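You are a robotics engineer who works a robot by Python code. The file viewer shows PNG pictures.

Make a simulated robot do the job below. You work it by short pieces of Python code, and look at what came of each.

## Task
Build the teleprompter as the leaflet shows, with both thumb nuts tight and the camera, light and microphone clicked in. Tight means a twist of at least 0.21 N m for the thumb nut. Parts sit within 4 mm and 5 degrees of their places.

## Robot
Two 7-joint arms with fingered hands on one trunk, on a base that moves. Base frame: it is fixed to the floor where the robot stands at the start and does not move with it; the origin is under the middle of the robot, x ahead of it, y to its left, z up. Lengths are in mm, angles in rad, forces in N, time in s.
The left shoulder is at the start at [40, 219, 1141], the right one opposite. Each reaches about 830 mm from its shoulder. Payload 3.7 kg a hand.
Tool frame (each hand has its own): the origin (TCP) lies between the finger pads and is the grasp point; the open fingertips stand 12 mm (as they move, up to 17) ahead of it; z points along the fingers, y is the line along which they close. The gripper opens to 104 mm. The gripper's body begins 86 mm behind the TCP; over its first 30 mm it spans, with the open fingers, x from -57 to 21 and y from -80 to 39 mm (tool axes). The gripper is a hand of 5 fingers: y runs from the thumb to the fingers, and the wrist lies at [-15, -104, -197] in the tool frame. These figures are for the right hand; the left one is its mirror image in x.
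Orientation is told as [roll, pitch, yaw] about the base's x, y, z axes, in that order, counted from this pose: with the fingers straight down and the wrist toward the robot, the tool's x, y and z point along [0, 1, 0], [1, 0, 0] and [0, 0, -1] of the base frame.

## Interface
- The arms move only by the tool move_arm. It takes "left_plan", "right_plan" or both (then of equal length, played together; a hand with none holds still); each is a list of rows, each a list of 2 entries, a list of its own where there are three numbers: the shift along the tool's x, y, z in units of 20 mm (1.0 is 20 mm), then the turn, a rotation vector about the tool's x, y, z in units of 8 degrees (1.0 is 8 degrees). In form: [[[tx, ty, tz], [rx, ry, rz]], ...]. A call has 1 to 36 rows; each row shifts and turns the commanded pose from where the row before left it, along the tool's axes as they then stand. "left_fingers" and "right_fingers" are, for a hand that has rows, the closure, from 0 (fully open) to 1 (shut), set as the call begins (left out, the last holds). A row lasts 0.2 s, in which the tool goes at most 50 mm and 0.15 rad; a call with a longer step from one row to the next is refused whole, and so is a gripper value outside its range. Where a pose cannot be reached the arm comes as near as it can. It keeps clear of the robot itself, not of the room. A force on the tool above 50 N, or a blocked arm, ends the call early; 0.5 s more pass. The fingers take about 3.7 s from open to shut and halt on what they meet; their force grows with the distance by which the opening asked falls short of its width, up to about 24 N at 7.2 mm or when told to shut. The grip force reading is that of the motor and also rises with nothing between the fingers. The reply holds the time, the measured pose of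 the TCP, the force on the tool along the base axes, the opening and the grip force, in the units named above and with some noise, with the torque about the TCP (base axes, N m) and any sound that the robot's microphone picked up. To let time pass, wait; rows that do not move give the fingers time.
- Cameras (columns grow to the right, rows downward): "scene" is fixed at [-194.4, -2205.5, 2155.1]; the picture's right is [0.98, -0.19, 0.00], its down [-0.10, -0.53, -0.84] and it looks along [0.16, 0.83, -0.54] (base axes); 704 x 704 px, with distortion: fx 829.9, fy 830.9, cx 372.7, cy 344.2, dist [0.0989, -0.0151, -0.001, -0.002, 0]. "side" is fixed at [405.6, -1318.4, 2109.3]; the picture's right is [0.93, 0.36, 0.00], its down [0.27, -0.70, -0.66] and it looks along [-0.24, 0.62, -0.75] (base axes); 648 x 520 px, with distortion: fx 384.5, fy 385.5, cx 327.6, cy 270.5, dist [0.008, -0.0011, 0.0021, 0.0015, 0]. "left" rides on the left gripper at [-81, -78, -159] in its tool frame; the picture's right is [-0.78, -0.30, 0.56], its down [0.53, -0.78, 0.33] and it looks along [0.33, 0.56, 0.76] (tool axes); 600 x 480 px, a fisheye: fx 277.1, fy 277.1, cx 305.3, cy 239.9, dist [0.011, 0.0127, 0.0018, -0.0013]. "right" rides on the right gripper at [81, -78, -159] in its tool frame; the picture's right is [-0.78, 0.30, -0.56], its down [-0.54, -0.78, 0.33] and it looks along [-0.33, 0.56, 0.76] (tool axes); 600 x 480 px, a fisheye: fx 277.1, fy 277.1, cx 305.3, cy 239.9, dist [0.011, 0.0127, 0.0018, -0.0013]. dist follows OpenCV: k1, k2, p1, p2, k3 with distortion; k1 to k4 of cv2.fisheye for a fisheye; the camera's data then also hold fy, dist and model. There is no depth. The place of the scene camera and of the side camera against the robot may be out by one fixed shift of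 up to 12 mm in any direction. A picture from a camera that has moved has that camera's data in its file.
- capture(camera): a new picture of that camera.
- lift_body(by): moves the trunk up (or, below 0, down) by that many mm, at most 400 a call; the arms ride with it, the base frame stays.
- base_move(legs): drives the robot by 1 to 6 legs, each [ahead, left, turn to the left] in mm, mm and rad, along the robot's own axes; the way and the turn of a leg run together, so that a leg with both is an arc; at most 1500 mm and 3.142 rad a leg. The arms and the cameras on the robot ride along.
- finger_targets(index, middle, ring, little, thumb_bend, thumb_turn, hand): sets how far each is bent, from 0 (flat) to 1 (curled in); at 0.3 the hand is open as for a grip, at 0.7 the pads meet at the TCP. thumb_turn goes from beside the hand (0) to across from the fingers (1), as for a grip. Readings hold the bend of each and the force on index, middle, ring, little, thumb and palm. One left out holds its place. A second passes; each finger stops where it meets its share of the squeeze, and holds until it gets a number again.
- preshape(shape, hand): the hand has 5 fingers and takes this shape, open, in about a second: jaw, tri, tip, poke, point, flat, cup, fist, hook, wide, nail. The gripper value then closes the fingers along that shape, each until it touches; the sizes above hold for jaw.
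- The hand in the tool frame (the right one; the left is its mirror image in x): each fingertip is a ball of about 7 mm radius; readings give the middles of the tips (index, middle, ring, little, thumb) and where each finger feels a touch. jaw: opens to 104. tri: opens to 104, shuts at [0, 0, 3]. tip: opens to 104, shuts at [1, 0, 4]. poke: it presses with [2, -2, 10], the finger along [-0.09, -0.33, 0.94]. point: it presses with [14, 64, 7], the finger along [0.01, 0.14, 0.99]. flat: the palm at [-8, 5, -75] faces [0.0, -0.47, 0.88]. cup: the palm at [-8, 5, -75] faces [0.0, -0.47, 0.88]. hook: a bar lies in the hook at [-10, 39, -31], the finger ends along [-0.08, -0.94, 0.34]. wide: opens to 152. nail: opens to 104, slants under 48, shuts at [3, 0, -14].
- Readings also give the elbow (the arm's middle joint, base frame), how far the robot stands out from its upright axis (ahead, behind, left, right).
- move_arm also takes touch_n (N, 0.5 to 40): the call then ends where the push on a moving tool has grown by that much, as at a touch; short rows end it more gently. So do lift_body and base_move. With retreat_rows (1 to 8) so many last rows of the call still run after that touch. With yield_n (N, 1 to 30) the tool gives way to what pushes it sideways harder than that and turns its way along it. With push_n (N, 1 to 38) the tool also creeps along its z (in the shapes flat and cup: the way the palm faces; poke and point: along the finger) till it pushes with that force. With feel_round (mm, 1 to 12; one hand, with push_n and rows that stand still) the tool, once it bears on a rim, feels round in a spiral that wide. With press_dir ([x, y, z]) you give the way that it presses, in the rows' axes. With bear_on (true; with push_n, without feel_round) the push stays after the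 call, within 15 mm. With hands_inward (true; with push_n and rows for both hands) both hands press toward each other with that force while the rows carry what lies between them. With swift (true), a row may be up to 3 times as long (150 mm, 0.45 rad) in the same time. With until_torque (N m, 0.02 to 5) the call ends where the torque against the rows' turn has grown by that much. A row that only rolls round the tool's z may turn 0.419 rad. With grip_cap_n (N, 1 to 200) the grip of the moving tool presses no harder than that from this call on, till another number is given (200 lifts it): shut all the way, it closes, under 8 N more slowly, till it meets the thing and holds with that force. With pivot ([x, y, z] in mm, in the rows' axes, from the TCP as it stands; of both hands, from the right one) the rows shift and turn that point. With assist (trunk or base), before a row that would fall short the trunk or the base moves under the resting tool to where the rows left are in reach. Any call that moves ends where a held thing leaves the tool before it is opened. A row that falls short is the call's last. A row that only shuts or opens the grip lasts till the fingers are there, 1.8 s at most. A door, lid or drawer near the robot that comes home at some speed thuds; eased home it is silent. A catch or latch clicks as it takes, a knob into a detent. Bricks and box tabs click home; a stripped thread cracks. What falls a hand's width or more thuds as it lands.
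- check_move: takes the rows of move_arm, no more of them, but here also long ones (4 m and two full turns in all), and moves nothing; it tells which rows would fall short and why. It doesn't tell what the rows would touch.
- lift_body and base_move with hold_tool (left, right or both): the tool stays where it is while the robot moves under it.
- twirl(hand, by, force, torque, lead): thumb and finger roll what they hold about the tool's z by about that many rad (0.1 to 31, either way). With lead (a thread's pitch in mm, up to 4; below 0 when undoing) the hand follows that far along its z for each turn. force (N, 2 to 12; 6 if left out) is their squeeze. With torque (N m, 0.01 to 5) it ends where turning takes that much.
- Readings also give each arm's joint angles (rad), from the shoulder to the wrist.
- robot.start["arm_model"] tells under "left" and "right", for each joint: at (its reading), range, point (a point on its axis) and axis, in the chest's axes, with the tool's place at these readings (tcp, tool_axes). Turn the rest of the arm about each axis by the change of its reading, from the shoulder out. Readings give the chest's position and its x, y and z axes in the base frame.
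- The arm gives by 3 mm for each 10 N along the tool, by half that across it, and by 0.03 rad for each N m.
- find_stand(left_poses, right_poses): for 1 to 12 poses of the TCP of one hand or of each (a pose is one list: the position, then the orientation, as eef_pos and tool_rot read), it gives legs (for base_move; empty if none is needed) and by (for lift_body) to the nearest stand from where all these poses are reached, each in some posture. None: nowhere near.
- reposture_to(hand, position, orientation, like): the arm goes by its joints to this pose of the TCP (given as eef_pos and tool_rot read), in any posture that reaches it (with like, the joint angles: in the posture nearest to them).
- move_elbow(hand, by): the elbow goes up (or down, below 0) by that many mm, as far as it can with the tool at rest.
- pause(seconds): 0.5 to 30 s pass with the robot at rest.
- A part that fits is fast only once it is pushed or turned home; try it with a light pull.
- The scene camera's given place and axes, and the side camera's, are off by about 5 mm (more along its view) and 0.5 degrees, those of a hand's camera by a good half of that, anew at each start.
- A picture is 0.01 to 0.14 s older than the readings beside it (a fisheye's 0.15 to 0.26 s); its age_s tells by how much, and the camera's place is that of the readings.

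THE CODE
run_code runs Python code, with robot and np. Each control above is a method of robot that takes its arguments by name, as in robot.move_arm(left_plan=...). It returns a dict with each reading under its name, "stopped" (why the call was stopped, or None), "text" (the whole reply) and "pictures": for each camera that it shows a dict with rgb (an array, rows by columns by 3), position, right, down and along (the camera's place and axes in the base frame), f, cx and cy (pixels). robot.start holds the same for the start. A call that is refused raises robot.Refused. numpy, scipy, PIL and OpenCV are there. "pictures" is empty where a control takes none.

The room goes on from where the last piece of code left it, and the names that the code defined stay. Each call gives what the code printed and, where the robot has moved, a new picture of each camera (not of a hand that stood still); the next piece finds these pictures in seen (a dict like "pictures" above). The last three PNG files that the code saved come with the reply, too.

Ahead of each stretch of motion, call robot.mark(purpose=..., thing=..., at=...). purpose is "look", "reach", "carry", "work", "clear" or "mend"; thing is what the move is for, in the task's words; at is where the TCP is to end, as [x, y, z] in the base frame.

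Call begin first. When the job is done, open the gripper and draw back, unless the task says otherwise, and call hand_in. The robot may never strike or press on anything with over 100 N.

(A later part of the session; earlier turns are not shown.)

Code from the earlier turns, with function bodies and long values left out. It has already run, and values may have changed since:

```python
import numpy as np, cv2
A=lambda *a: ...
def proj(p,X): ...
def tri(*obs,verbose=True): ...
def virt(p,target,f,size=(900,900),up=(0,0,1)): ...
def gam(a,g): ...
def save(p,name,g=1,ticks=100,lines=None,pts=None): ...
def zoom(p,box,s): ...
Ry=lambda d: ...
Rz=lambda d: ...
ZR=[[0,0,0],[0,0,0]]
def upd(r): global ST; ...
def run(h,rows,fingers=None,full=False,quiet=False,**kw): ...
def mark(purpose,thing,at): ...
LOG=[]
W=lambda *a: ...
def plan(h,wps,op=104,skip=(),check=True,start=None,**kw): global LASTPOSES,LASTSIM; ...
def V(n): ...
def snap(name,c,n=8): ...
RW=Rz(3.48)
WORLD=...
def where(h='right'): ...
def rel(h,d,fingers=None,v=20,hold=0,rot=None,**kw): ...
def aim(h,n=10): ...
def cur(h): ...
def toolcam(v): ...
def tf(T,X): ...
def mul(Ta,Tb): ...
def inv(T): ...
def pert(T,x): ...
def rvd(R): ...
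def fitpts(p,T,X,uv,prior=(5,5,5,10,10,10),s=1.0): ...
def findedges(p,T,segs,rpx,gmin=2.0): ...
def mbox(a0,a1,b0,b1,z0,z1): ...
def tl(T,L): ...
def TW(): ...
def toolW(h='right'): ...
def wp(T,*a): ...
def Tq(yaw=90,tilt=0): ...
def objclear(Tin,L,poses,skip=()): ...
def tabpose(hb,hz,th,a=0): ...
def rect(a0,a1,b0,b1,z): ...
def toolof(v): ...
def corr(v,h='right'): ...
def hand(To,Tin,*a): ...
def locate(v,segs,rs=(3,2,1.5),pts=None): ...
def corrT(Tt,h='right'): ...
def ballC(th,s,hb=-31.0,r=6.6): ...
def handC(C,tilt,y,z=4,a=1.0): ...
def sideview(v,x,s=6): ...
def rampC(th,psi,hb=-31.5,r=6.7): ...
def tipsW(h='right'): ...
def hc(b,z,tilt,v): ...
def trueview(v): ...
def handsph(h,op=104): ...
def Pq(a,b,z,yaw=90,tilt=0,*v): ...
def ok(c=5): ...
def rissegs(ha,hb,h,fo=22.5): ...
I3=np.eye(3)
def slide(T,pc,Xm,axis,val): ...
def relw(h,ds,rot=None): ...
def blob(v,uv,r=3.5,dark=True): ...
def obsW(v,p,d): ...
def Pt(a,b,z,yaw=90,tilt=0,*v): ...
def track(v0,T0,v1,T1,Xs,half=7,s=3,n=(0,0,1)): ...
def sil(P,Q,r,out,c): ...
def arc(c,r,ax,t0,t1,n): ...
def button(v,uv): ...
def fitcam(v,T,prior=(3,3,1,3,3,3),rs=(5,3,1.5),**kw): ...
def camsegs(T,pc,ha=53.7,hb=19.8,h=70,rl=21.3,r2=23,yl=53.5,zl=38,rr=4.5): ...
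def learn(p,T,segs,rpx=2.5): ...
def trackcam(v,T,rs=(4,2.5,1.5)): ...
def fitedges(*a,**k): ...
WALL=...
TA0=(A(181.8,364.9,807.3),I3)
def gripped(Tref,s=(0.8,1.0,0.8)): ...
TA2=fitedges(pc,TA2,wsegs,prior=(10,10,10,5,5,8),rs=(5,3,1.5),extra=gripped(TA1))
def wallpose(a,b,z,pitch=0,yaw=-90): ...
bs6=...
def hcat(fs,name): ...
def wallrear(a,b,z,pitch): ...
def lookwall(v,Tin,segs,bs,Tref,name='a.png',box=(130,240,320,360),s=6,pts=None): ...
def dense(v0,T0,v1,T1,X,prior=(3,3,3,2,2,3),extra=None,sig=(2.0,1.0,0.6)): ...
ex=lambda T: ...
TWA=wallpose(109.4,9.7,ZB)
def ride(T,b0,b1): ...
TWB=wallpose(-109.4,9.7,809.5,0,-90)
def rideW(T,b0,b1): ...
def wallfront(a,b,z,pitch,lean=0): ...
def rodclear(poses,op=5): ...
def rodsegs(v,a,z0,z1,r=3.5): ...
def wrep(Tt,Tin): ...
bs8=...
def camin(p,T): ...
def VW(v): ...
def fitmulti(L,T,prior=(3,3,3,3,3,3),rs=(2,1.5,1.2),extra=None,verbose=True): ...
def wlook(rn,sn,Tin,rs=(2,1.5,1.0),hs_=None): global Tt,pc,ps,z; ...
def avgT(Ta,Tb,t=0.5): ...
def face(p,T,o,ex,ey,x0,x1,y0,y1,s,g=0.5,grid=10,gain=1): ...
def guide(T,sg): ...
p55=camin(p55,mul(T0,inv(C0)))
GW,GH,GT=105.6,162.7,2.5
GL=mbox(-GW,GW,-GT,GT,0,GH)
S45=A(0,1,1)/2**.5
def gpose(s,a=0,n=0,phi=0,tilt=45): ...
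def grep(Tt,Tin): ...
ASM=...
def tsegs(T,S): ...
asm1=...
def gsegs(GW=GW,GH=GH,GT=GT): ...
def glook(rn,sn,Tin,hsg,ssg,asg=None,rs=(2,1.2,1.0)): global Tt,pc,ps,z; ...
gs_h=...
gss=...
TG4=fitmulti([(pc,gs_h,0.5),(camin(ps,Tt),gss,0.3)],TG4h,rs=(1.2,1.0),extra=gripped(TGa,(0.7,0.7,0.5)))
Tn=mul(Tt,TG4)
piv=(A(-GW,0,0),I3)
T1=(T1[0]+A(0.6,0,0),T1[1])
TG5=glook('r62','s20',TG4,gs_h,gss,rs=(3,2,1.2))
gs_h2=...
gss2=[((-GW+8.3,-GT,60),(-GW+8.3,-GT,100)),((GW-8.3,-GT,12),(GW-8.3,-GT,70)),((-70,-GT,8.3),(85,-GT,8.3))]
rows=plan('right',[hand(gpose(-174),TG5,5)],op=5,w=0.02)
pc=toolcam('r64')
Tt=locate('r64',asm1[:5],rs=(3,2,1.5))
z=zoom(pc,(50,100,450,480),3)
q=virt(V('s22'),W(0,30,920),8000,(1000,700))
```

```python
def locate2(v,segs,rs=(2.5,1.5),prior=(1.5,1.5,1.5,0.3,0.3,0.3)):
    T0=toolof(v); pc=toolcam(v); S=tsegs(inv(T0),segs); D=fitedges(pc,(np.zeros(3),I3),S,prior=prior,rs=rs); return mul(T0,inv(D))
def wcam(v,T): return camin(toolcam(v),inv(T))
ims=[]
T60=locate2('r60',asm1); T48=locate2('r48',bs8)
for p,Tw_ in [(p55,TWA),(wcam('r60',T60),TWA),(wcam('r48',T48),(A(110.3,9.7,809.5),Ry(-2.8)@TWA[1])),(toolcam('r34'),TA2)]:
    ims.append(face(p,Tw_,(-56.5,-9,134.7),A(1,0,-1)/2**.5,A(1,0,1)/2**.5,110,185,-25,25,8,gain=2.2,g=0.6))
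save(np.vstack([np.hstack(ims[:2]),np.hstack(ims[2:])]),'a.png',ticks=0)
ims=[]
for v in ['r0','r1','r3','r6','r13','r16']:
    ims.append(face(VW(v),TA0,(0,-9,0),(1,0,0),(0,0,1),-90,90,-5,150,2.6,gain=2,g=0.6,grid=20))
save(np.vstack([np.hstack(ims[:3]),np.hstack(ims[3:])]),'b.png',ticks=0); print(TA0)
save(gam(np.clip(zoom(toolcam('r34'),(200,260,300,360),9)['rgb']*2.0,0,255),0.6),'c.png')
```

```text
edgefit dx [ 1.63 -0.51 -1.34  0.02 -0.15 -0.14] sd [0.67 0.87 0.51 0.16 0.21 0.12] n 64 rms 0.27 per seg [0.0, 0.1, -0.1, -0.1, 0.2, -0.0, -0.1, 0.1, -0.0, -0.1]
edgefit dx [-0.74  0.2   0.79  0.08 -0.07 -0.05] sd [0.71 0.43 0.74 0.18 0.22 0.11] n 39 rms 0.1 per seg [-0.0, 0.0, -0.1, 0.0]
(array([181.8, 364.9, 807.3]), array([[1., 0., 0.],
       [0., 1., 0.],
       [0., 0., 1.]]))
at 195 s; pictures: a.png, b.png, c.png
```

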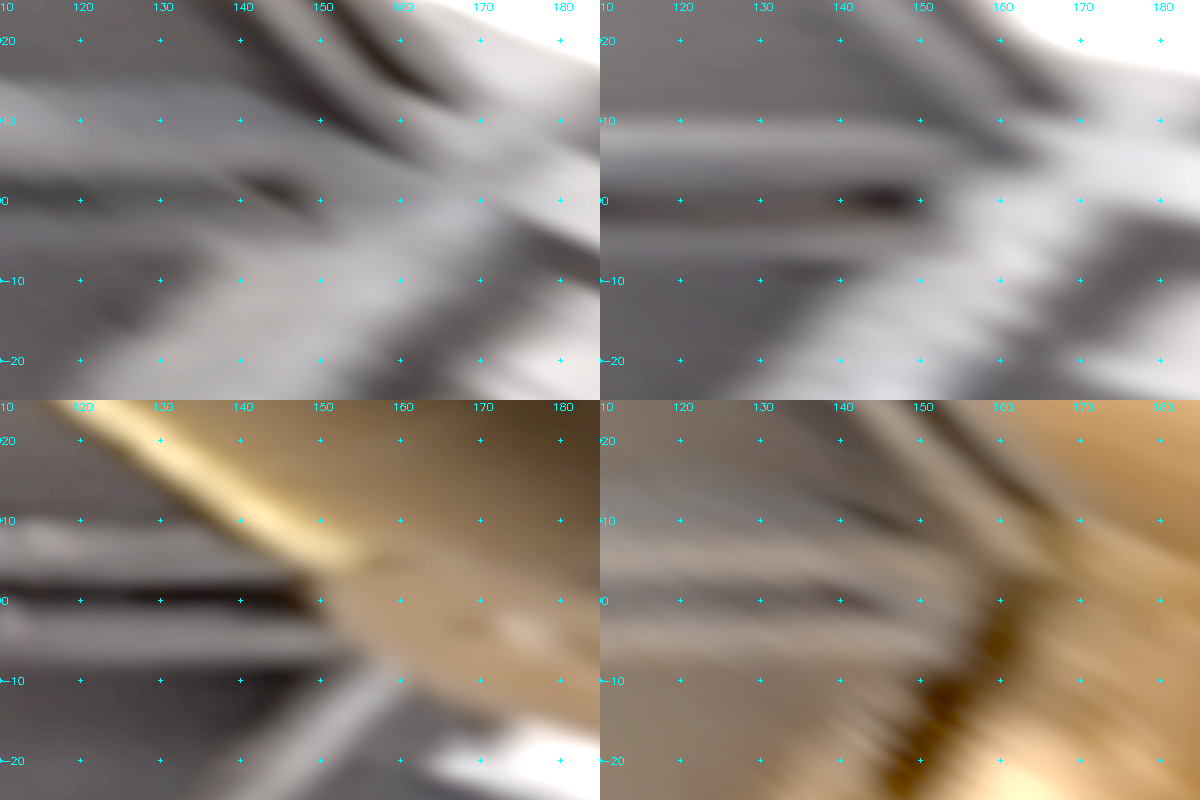

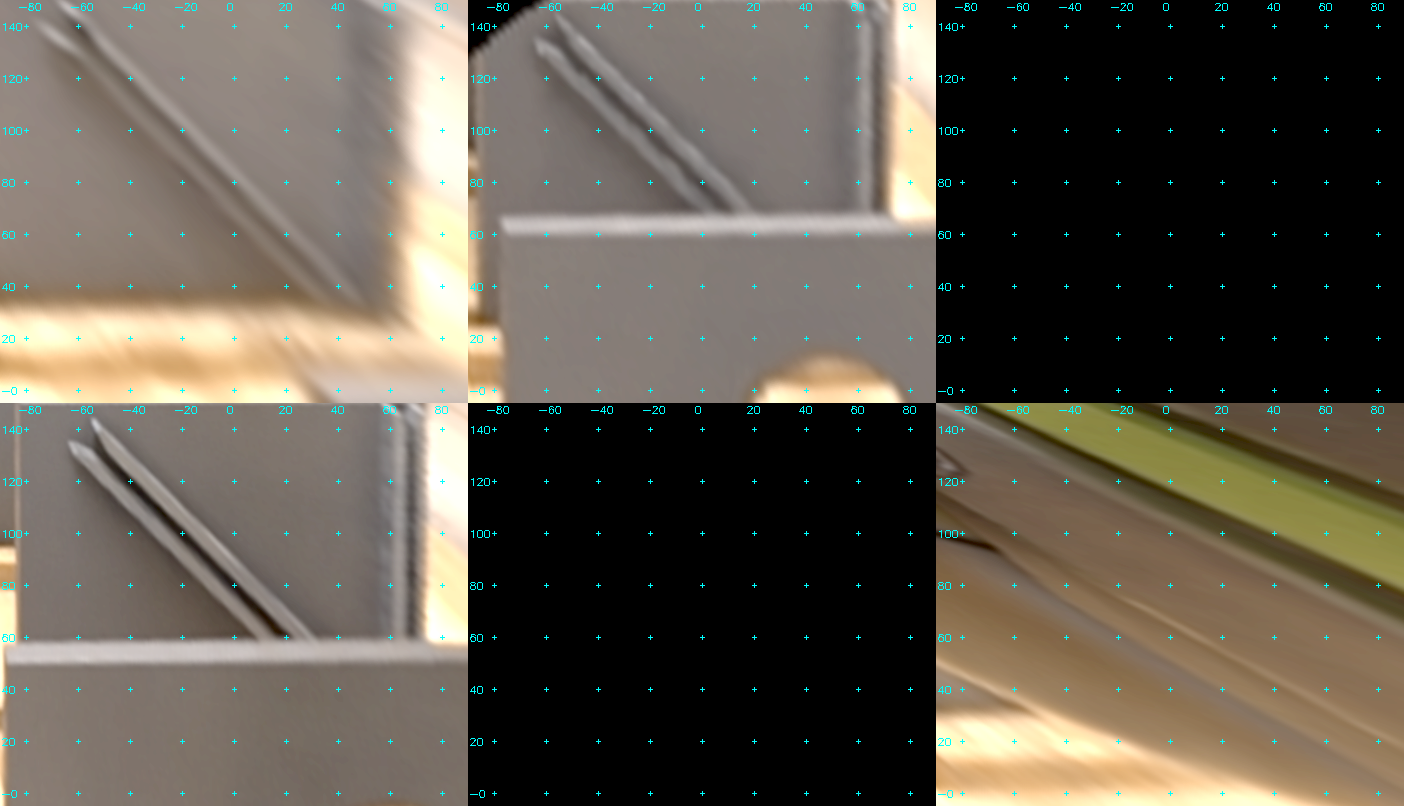

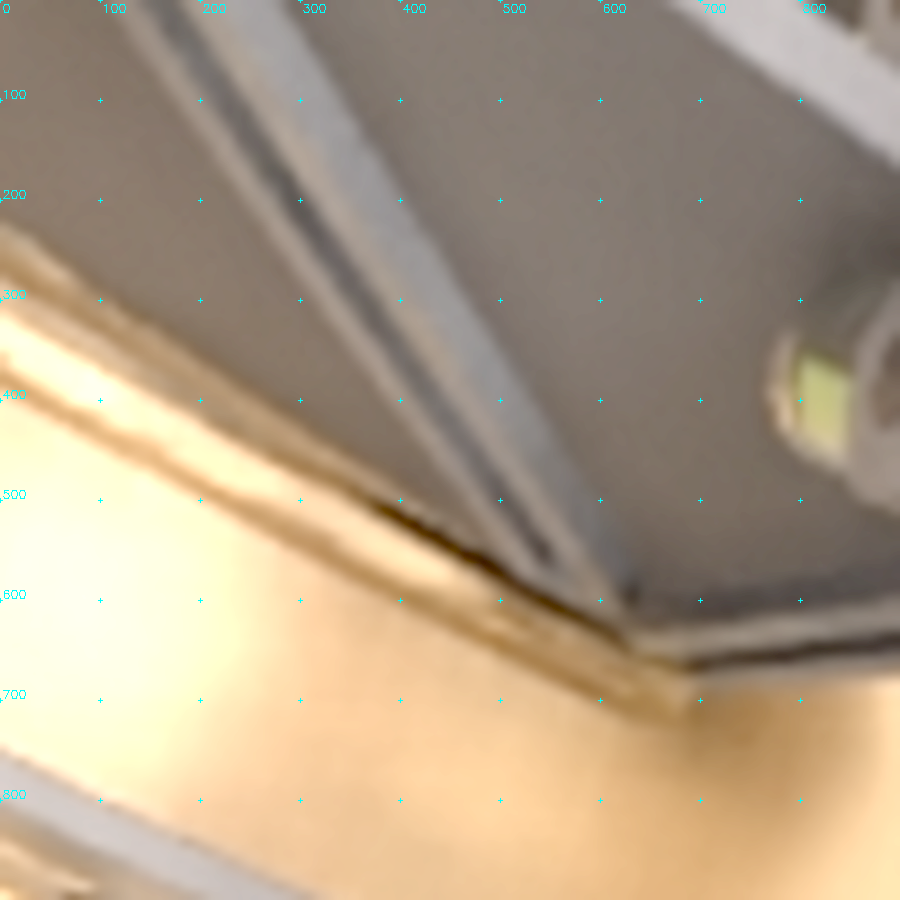

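```python
mark('clear','glass',W(0,100,990))
r=run('right',[ZR]*3,0.74,quiet=True)
p0,R_=cur('right'); d=RW@S45
WORLD.pop('gl',None)
rows=plan('right',[(p0+d*90,R_,18),(p0+d*125+A(0,0,10),R_,25)],op=27)
r=run('right',rows+[ZR]); print(where())
snap('r65','right'); snap('s23','scene'); snap('d12','side'); pc=toolcam('r65')
bs10=[((-135,-148.6,809.5),(-75,-148.6,809.5)),((105,-148.6,809.5),(135,-148.6,809.5)),((-90,-64.5,825),(-35,-64.5,825)),((35,-64.5,825),(90,-64.5,825)),((-137,100,809.5),(-122,100,809.5)),((-139.3,40,809.5),(-139.3,97,809.5))]
Tt=locate('r65',bs10+rodsegs('r65',-127.4,925,965))
TGW=gpose(-155); z=zoom(pc,(50,100,450,480),3); save(z,'a.png',0.5,lines=tl(inv(Tt),ASM+tl(TGW,GL))); save(z,'b.png',0.5)
q=virt(V('s23'),W(0,30,920),8000,(1000,700)); save(q,'c.png',0.6,lines=tl(TW(),tl(TWA,WALL)+tl(TWB,WALL)+tl(TGW,GL)))
```

```text
right rows 9 clear (48.6, 'wallF', 50, 0) ikerr 0.0 margin 0.14 q [ 1.92  1.09 -1.73  1.99  1.77 -1.86 -0.32]
check: every row is in reach
t 198.7 stopped: None
  right pos [ 731.2 -156.2 1006.2] rot [0.084 0.849 1.747] F [-1.1 -0.4 -0.2] T [-0.01  0.01  0.04] open 26.0 grip 0.1 ff [0.1 0.  0.  0.  0.1 0.1]
     q [ 1.822  1.1   -1.602  1.998  1.745 -1.909 -0.302] margin 0.1 chest [ 274.2  -10.9 1135.2]
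  > right joints allow a turn about the tool's z of: [2.269, -1.571]
(array([  -2.7,  117.5, 1007.2]), array([ 4.81, 48.7 , 96.55]))
edgefit dx [-0.26 -1.7  -0.68  0.11  0.24 -0.18] sd [0.69 1.03 1.19 0.19 0.24 0.11] n 25 rms 0.32 per seg [0.0, -0.1, 0.0, -0.1, 0.3, 0.1, 0.6, -0.3]
at 199 s; pictures: scene, right, side, a.png, b.png, c.png
```

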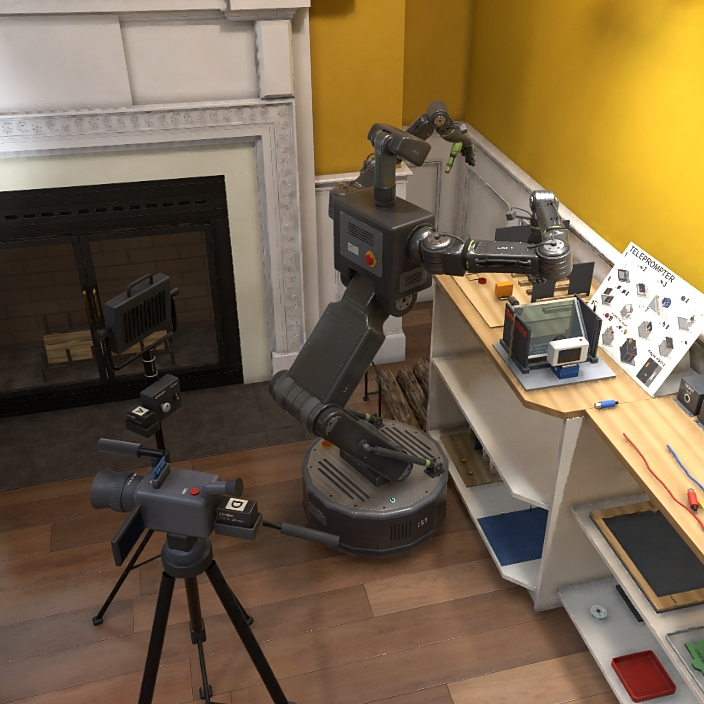

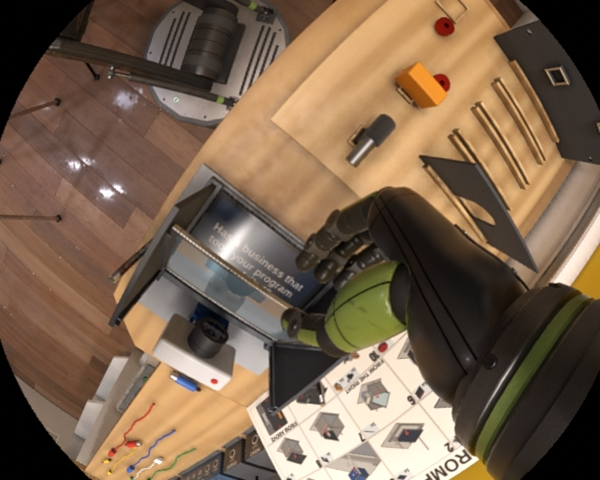

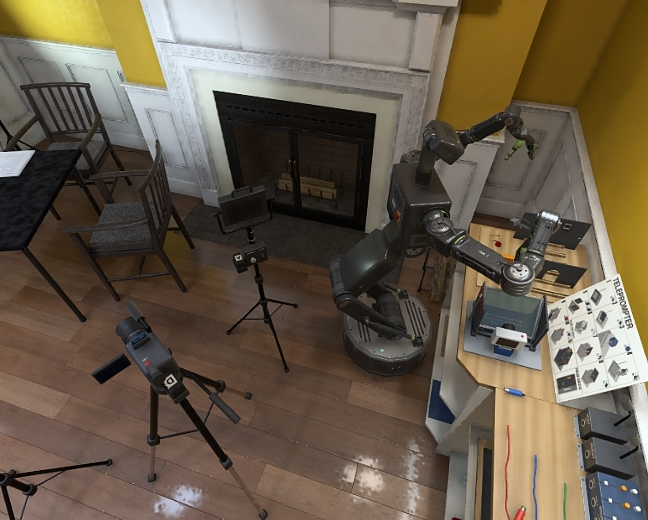

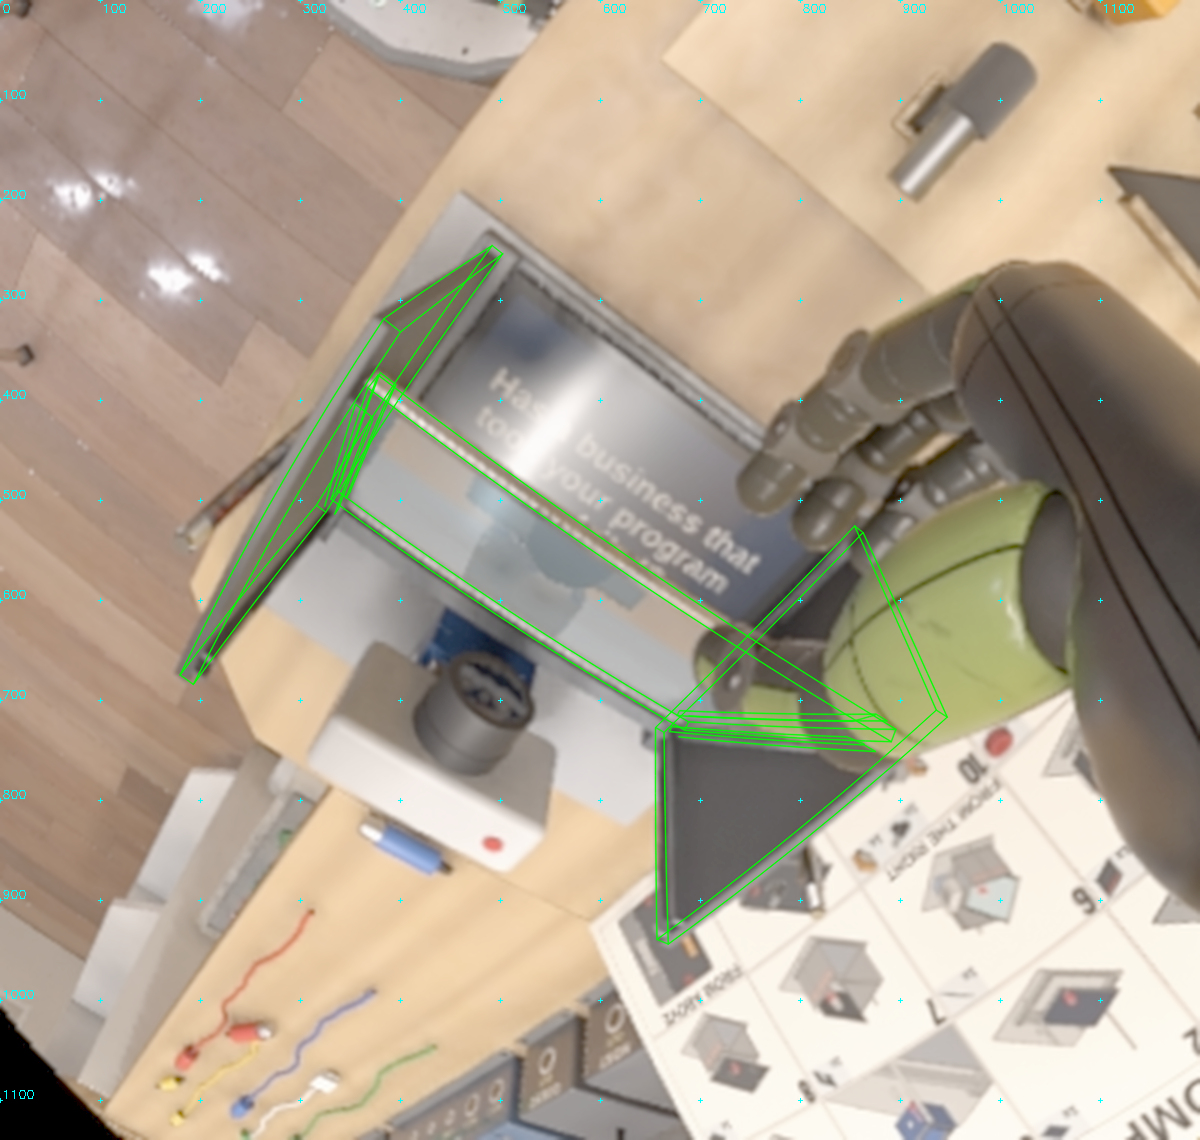

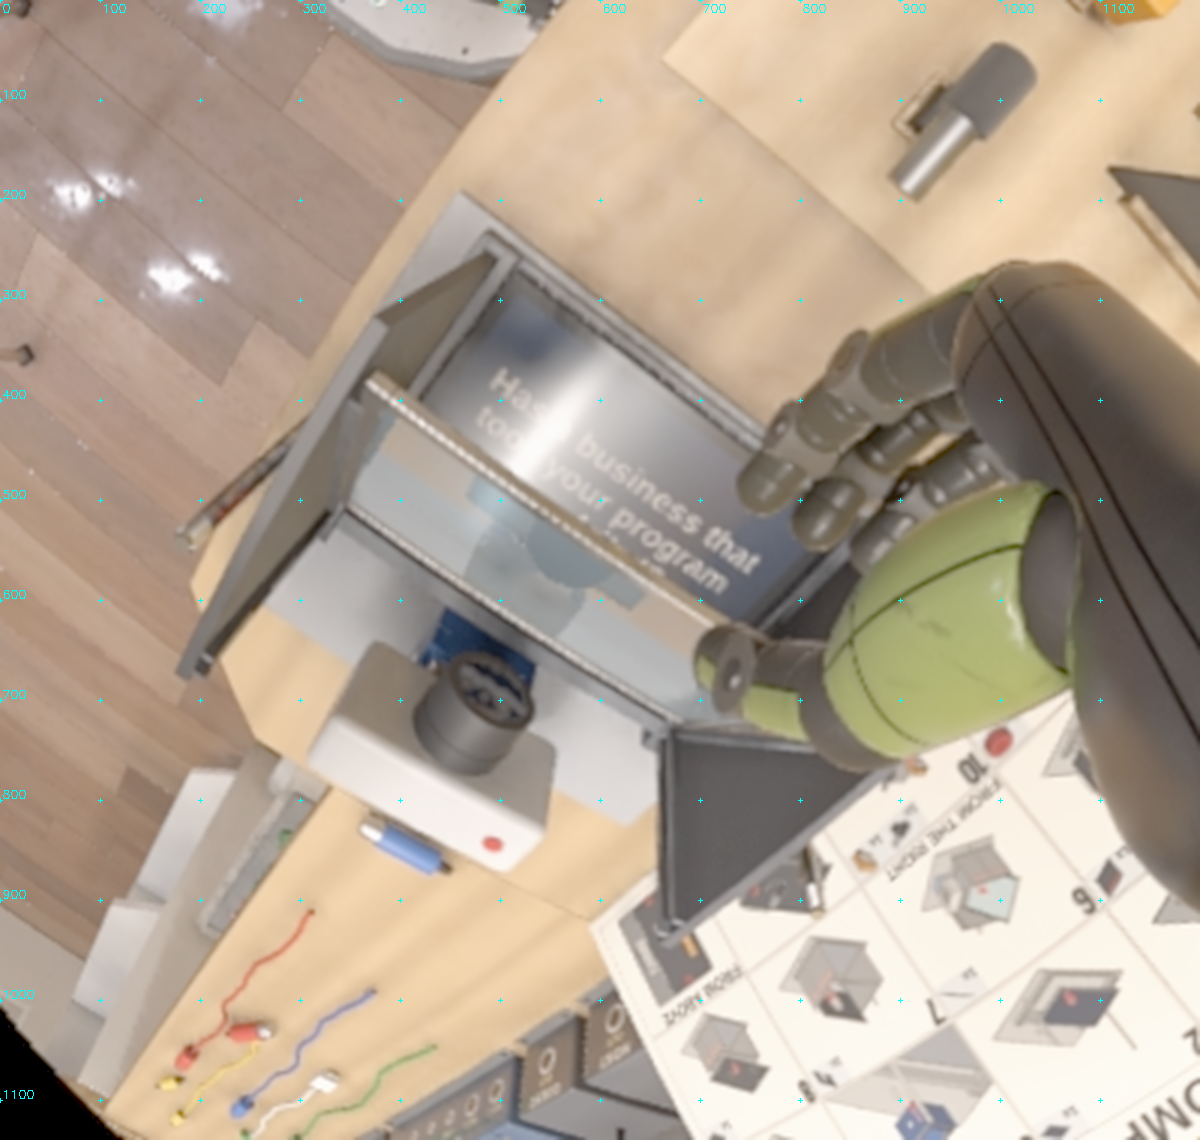

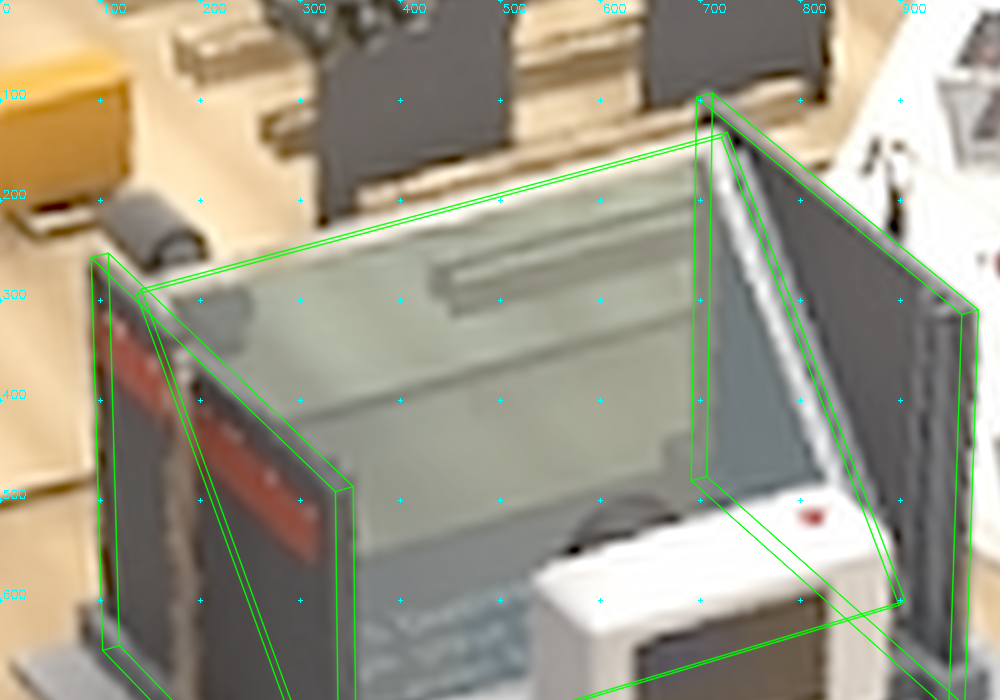

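```python
for L in LOG:
    if L.get('right_grip_force',0)>5: print(L['t'],L['right_shape'],L['right_grip_force'],L['right_finger forces'],L['right_opening'],end=' | ')
BW,BH,BT=105.7,128.2,2.0
TK0=(A(183.2,300.5,807.3),I3); BK=mbox(-BW,BW,-BT,BT,0,BH)
T54=locate2('r54',bs6[1:4]); T50=locate2('r50',bs8)
ims=[face(p,TK0,(0,-BT,0),(1,0,0),(0,0,1),-115,115,-5,140,3,g=0.6) for p in [wcam('r54',T54),p55,VW('r44'),wcam('r65',Tt)]]
save(np.vstack([np.hstack(ims[:2]),np.hstack(ims[2:])]),'a.png',ticks=0)
T64=locate2('r64',bs10[:5]+rodsegs('r64',-127.4,935,965)); p=wcam('r64',T64)
save(np.hstack([gam(zoom(p,(70,290,130,350),10)['rgb'],0.5),gam(zoom(p,(305,405,365,465),10)['rgb'],0.5)]),'b.png')
Z=(np.zeros(3),I3)
save(np.hstack([face(p,Z,(0,0,954.2),(1,0,0),(0,1,0),a-15,a+15,-80,-40,16,g=0.5,grid=5) for a in(-106,106)]),'c.png',ticks=0)
```

```text
28.3 tri 24.4 [10.3, 12.1, 0.1, 0.1, 21.8, 0.1] 2.0 | 30.2 tri 23.5 [9.4, 13.9, 0.0, 0.0, 23.0, 0.0] 0.8 | 33.9 tri 24.1 [8.0, 13.0, 0.1, 0.1, 20.5, 0.0] 1.4 | 36.1 tri 23.9 [8.7, 12.5, 0.1, 0.1, 20.5, 0.0] 1.4 | 39.8 tri 24.0 [8.7, 13.5, 0.0, 0.1, 20.7, 0.0] 1.0 | 53.8 tri 24.0 [12.3, 10.5, 0.0, 0.0, 22.7, 0.0] 44.5 | 58.3 tri 23.6 [12.1, 10.7, 0.0, 0.1, 22.8, 0.0] 44.2 | 60.9 tri 23.6 [13.5, 11.2, 0.1, 0.1, 22.8, 0.1] 44.2 | 62.1 tri 23.9 [13.5, 11.7, 0.0, 0.0, 23.6, 0.1] 44.0 | 73.4 tri 24.1 [17.8, 13.3, 0.0, 0.0, 23.6, 0.0] 29.9 | 82.8 wide 23.9 [17.8, 9.6, 0.9, 0.0, 32.5, 0.0] 98.9 | 84.7 wide 24.1 [18.5, 9.9, 1.1, 0.0, 28.9, 0.1] 98.8 | 91.3 wide 23.9 [19.2, 10.1, 1.2, 0.0, 29.9, 0.0] 98.6 | 93.2 wide 23.9 [19.4, 10.1, 1.4, 0.0, 28.2, 0.0] 98.6 | 94.7 wide 24.3 [19.5, 9.6, 1.7, 0.0, 31.5, 0.1] 98.7 | 96.4 wide 23.3 [19.7, 10.2, 1.3, 0.1, 27.3, 0.0] 98.7 | 97.2 wide 23.5 [19.9, 10.3, 1.4, 0.0, 28.4, 0.0] 98.7 | 111.2 jaw 24.1 [13.5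, 4.5, 2.1, 3.1, 23.6, 0.0] 0.0 | 112.8 jaw 23.3 [14.7, 4.3, 1.7, 0.8, 21.5, 0.0] 0.0 | 119.1 jaw 24.0 [15.2, 4.7, 2.1, 1.5, 23.4, 0.0] 0.0 | 120.9 jaw 23.7 [15.4, 4.7, 2.1, 0.8, 23.1, 0.0] 0.0 | 122.1 jaw 23.9 [15.6, 4.9, 2.0, 0.8, 23.3, 0.0] 0.0 | 124.5 jaw 23.8 [14.5, 4.8, 1.2, 0.9, 21.7, 0.0] 0.0 | 125.9 jaw 23.6 [15.0, 5.2, 1.5, 0.7, 22.8, 0.0] 0.0 | 126.8 jaw 24.2 [15.1, 5.3, 1.5, 0.7, 22.6, 0.0] 0.0 | 137.6 jaw 23.6 [10.2, 5.3, 4.2, 2.1, 22.1, 0.0] 0.8 | 139.1 jaw 24.5 [15.0, 4.6, 1.5, 0.1, 20.8, 0.0] 0.7 | 142.2 jaw 23.8 [14.6, 4.8, 3.1, 0.0, 22.6, 0.0] 0.7 | 144.1 jaw 23.8 [14.6, 4.9, 3.4, 0.0, 22.9, 0.1] 0.6 | 147.3 jaw 23.8 [15.4, 4.1, 5.1, 0.4, 25.1, 0.0] 0.5 | 147.9 jaw 24.0 [12.2, 5.3, 3.3, 0.0, 20.9, 0.1] 0.3 | 149.6 jaw 11.6 [6.3, 2.7, 0.5, 0.0, 9.6, 0.0] 0.0 | 150.1 jaw 12.1 [6.4, 2.6, 0.5, 0.0, 9.6, 0.0] 0.0 | 151.3 jaw 12.0 [6.4, 2.8, 0.1, 0.2, 9.5, 0.0] 2.3 | 153.5 jaw 11.7 [6.6, 3.0, 0.0, 0.0, 9.5, 0.1] 1.6 | 174.8 jaw 11.8 [4.3, 1.7, 2.7, 2.9, 12.0, 0.0] 0.3 | 176.5 jaw 12.2 [7.2, 1.9, 1.1, 0.3, 10.3, 0.0] 0.2 | 181.6 jaw 11.4 [7.6, 1.7, 1.4, 0.1, 9.9, 0.1] 0.3 | 184.8 jaw 12.6 [7.4, 1.7, 1.0, 0.2, 9.8, 0.0] 0.5 | 186.7 jaw 11.7 [7.3, 1.8, 1.0, 0.3, 9.7, 0.0] 0.4 | 189.5 jaw 11.8 [7.7, 1.2, 1.1, 0.4, 9.6, 0.1] 0.0 | 194.9 jaw 12.4 [7.1, 1.9, 1.8, 1.2, 10.2, 0.0] 0.0 | edgefit dx [-0.04  0.15 -0.83 -0.03 -0.13  0.02] sd [0.43 0.66 1.15 0.26 0.22 0.1 ] n 44 rms 0.16 per seg [-0.1, 0.0, -0.0]
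edgefit dx [-0.63  0.54 -0.67 -0.06 -0.15 -0.1 ] sd [0.62 0.35 0.72 0.18 0.22 0.1 ] n 40 rms 0.09 per seg [-0.0, -0.0, 0.0, 0.0]
edgefit dx [-0.84 -0.24  0.41  0.12 -0.07 -0.13] sd [0.36 0.56 0.71 0.19 0.26 0.11] n 32 rms 0.39 per seg [0.1, -0.0, -0.1, 0.0, -0.1, 0.7, -0.6]
at 199 s; pictures: a.png, b.png, c.png
```

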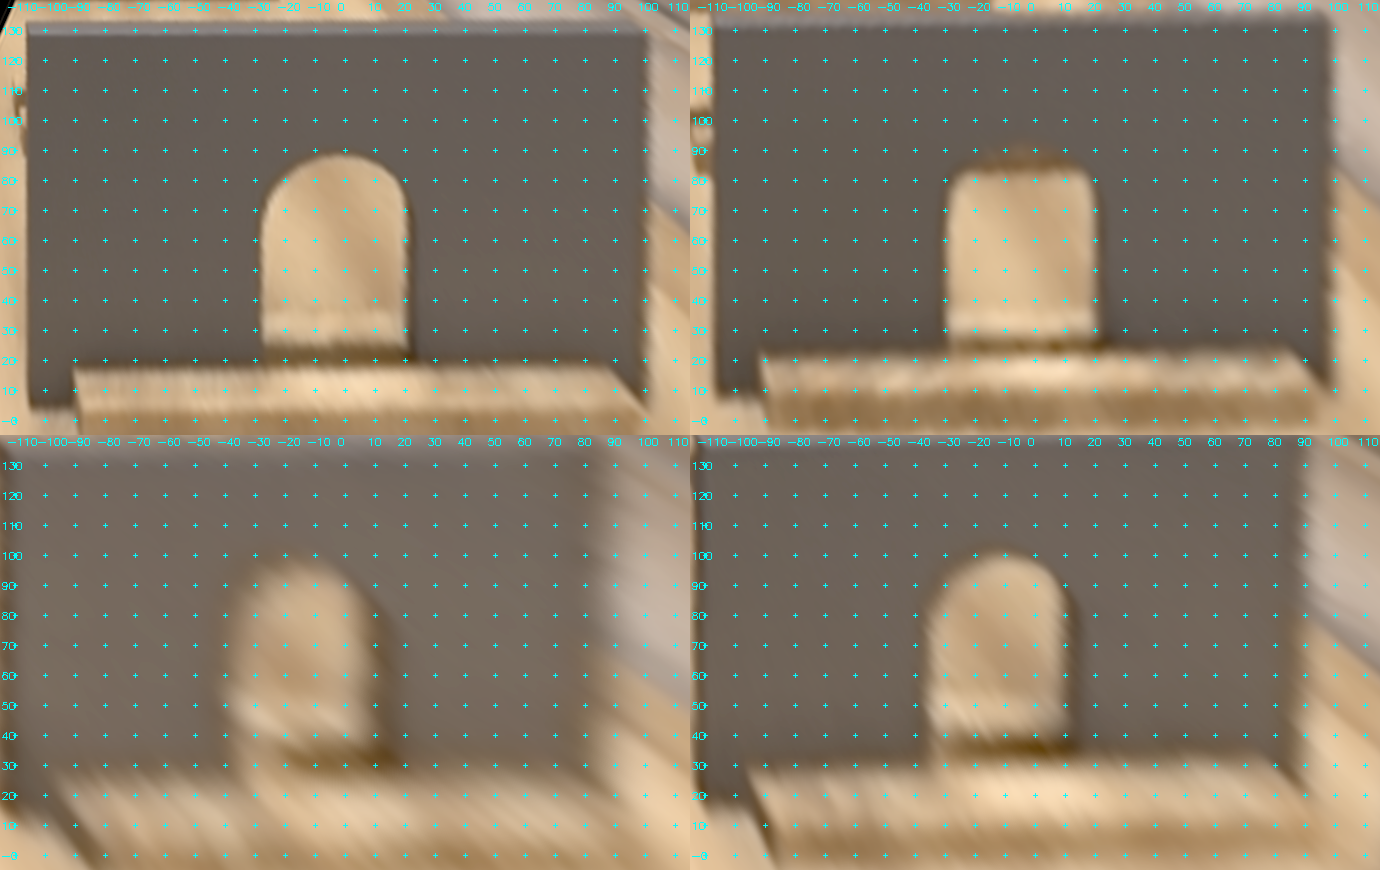

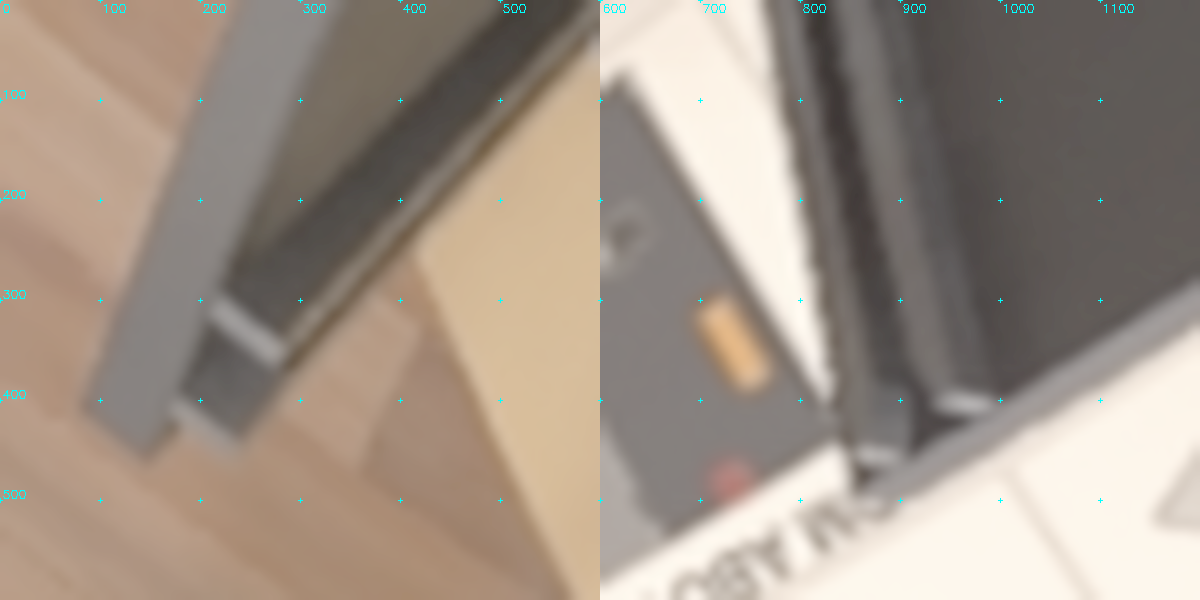

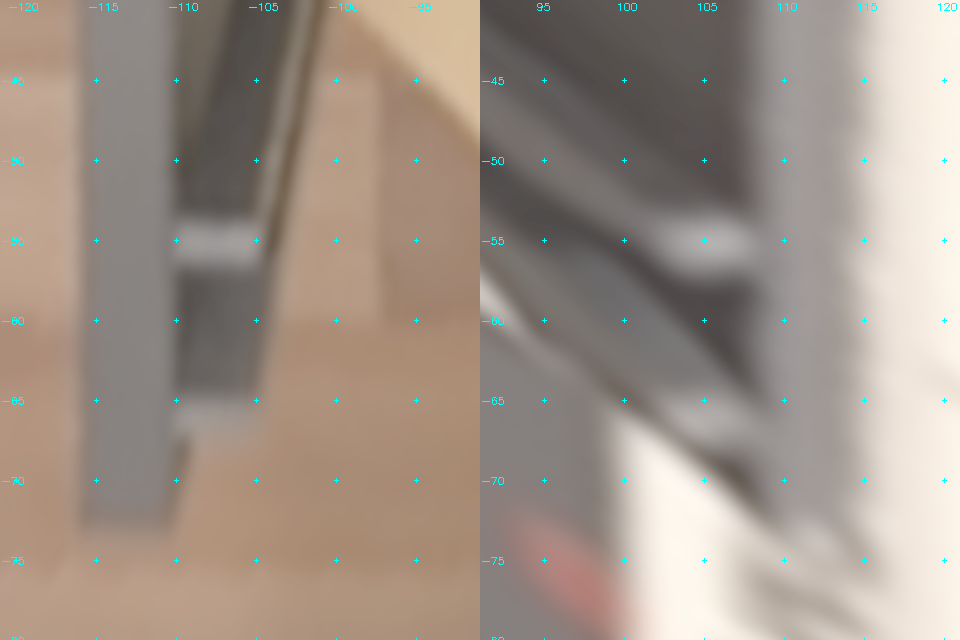

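```python
views=[wcam('r54',T54),p55,VW('r44'),wcam('r65',Tt)]
# corner picks taken from the rectified pictures
def backray(p,x,zz): return (p,proj(p,tf(TK0,(x,-BT,zz))))
print(tri(backray(views[0],101.5,129),backray(views[1],98.5,131.5),backray(views[2],86,134),backray(views[3],89,136)))
print(tri(backray(views[0],-106,129),backray(views[1],-107,130.5)))
def ksegs(BW=BW,BH=BH): return [((-BW,-BT,25),(-BW,-BT,BH-4)),((BW,-BT,30),(BW,-BT,BH-4)),((-BW+4,BT,BH),(BW-4,BT,BH))]
T=(A(183.2,304.5,807.3),I3)
TK0=fitmulti([(p,ksegs(),0.4) for p in views+[VW('l5'),VW('r56')]],T,prior=(3,5,0.3,3,0.1,0.5),rs=(3,2,1.5)); print(TK0[0],rvd(TK0[1]))
ims=[face(p,TK0,(0,-BT,0),(1,0,0),(0,0,1),-115,115,-5,140,3,g=0.6) for p in views]
save(np.vstack([np.hstack(ims[:2]),np.hstack(ims[2:])]),'a.png',ticks=0)
q=virt(VW('l5'),A(183,304,880),1400,(700,800)); save(q,'b.png',0.6,lines=tl(TK0,BK))
q=virt(VW('r33'),A(183,304,880),600,(900,800),up=(1,0,0)); save(q,'c.png',0.6,lines=tl(TK0,BK))
```

```text
[293.7 305.1 929.4] res [-1.3 -0.1  0.5  1.1  0.7 -0.7 -0.3  0.4]
[293.715 305.076 929.418]
[ 77.  298.8 936.4] res [-0.4 -0.1  0.3  0.7]
[ 77.048 298.783 936.383]
multi dx [ 0.26  1.24 -0.25  0.26  0.19 -0.68] sd [0.26 0.45 0.24 0.24 0.12 0.08]
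   n 34 rms 0.85 {0: -0.63, 1: -0.71, 2: 0.13}
   n 28 rms 0.58 {0: 0.13, 1: 0.56, 2: -0.5}
   n 20 rms 0.71 {0: -0.13, 1: 0.37, 2: -0.38}
   n 27 rms 0.85 {0: 0.84, 1: 0.98, 2: -0.03}
   n 15 rms 0.79 {0: -1.06, 1: 0.08, 2: -0.08}
   n 4 rms 0.72 {0: -0.68}
[183.459 305.74  807.049] [ 0.256  0.188 -0.68 ]
at 199 s; pictures: a.png, b.png, c.png
```

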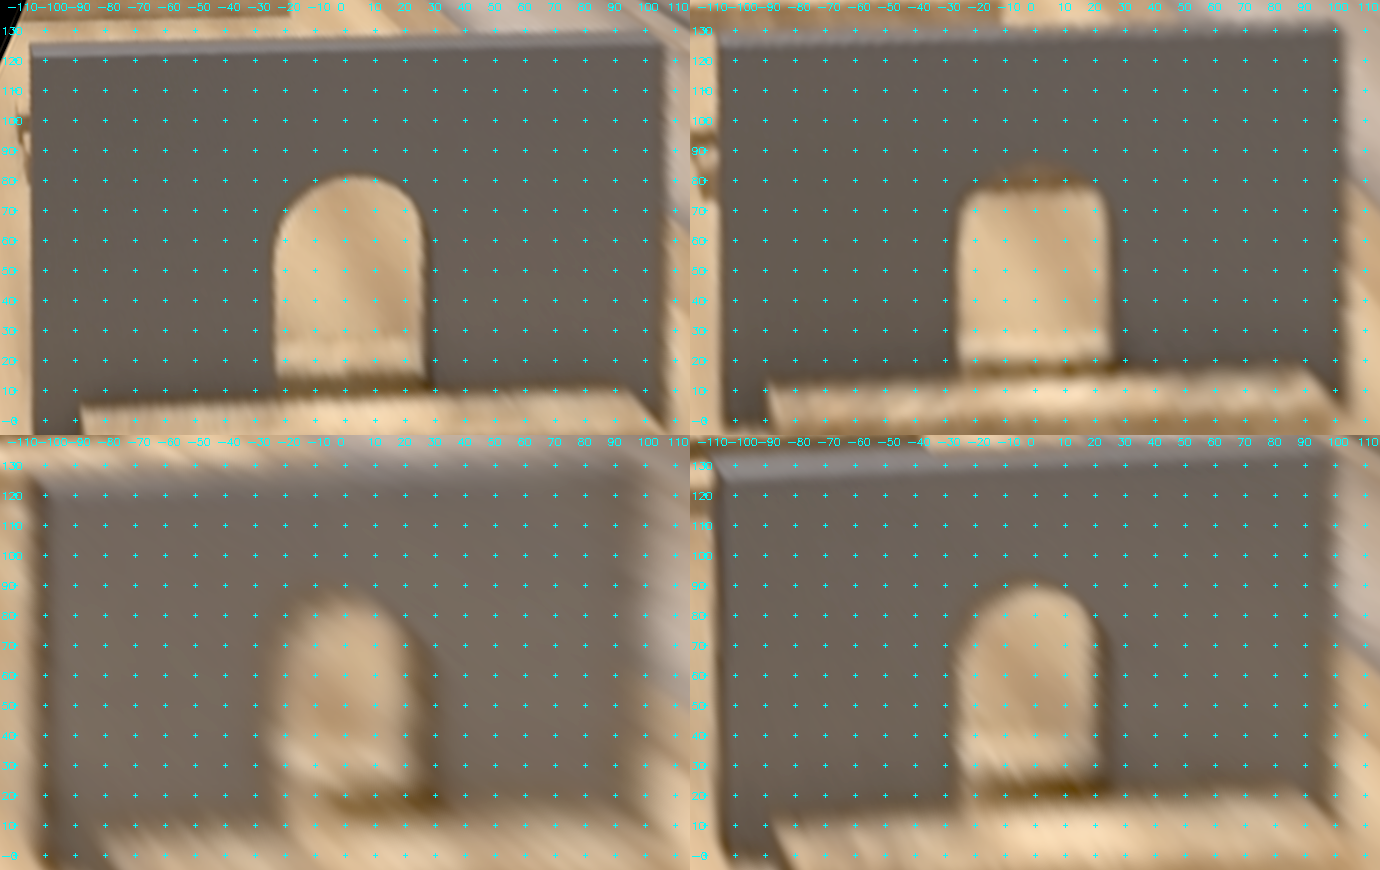

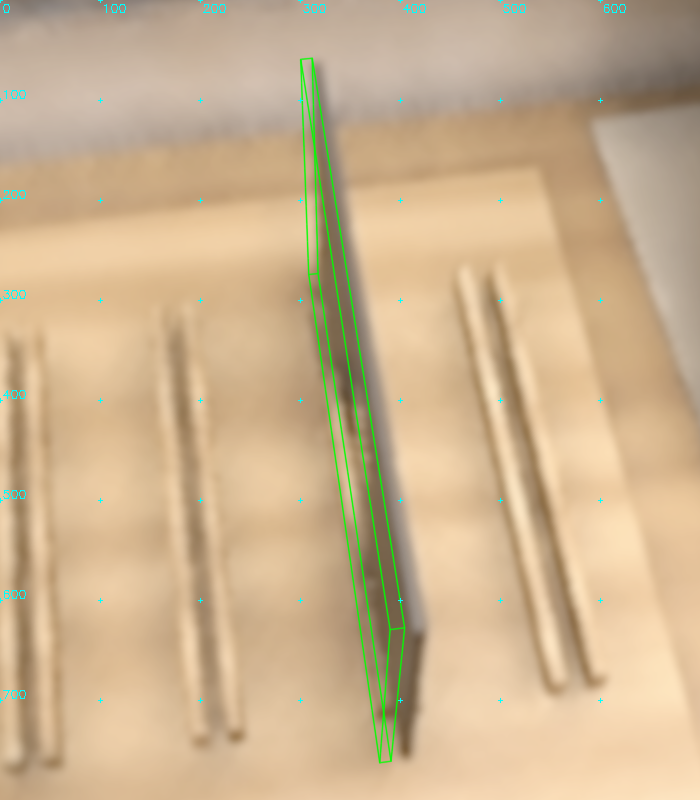

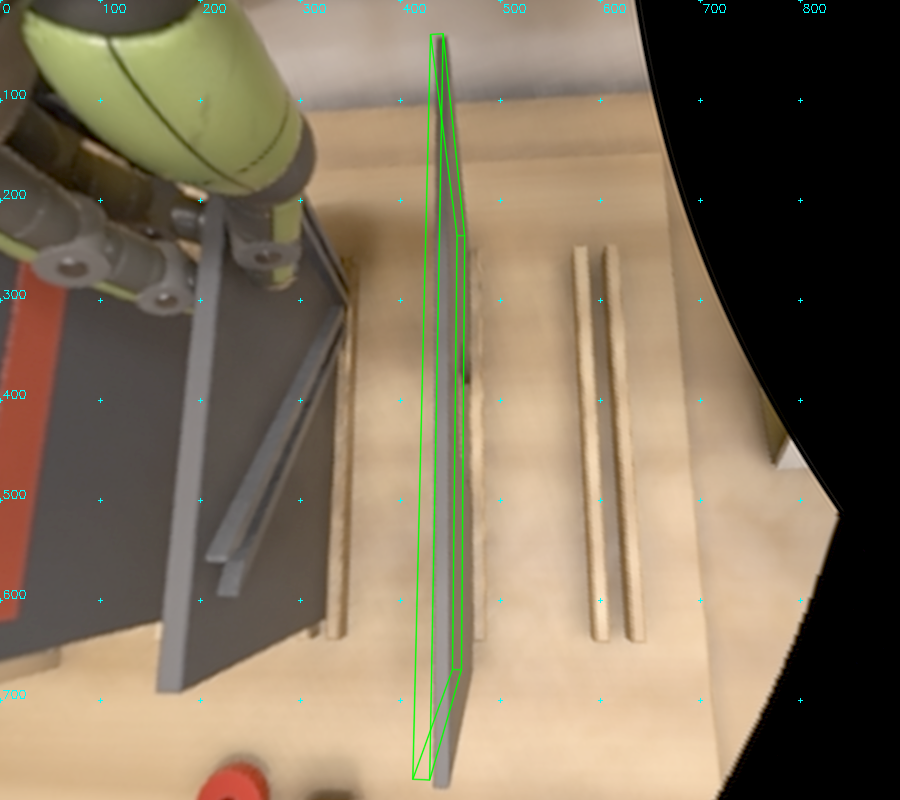

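```python
WORLD['gl']=(W(*tf(TGW,(0,0,GH/2))),RW@TGW[1],A(GW,GT,GH/2)); CO=(np.zeros(3),I3)
BW=105.2; TK0=(A(181.8,302,807.3),Rz(0.3)); BK=mbox(-BW,BW,-BT,BT,0,BH)
mark('reach','back panel',W(180,303,921))
r=upd(robot.preshape(shape='tri',hand='right'))
rows=plan('right',[Pq(170,290,990,90,5),Pq(180,303,960,90,0,22),Pq(180,303,921,90,0,12)],op=40,skip=('back',),w=0.1,v=30)
if ok(5):
    r=run('right',rows+[ZR],0.7,full=True); print(where())
    snap('r66','right'); pc=toolcam('r66'); TK1=mul(inv(toolW()),TK0); z=zoom(pc,(100,140,450,400),3.5); save(z,'a.png',0.6,lines=tl(TK1,BK))
```

```text
right rows 15 clear (67.1, 'gl', 0, 0) ikerr 0.0 margin 0.14 q [ 1.38  0.79 -1.28  1.18  1.86 -1.21 -0.86]
check: every row is in reach
t 203.4 stopped: None
  right pos [900.1  40.6 922.1] rot [0.003 0.001 1.637] F [0.8 0.1 0.8] T [-0.01  0.   -0.02] open 29.2 grip 0.1 ff [0.  0.1 0.1 0.1 0.  0. ]
     q [ 1.457  0.815 -1.417  1.201  1.95  -1.162 -0.871] margin 0.85 chest [ 274.2  -11.  1134.7]
     tips [[9.4, 22.4, 4.3], [-9.4, 22.1, 4.2], [-25.3, -7.5, -56.2], [-35.6, -7.6, -61.9], [0.1, -23.9, 3.1]] bend [0.58 0.58 0.95 0.96 0.59 1.  ]
  > right joints allow a turn about the tool's z of: [3.491, -0.873]
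(array([178.7, 303.6, 920.7]), array([ 0.18,  0.1 , 90.3 ]))
at 203 s; pictures: scene, right, side, a.png
```

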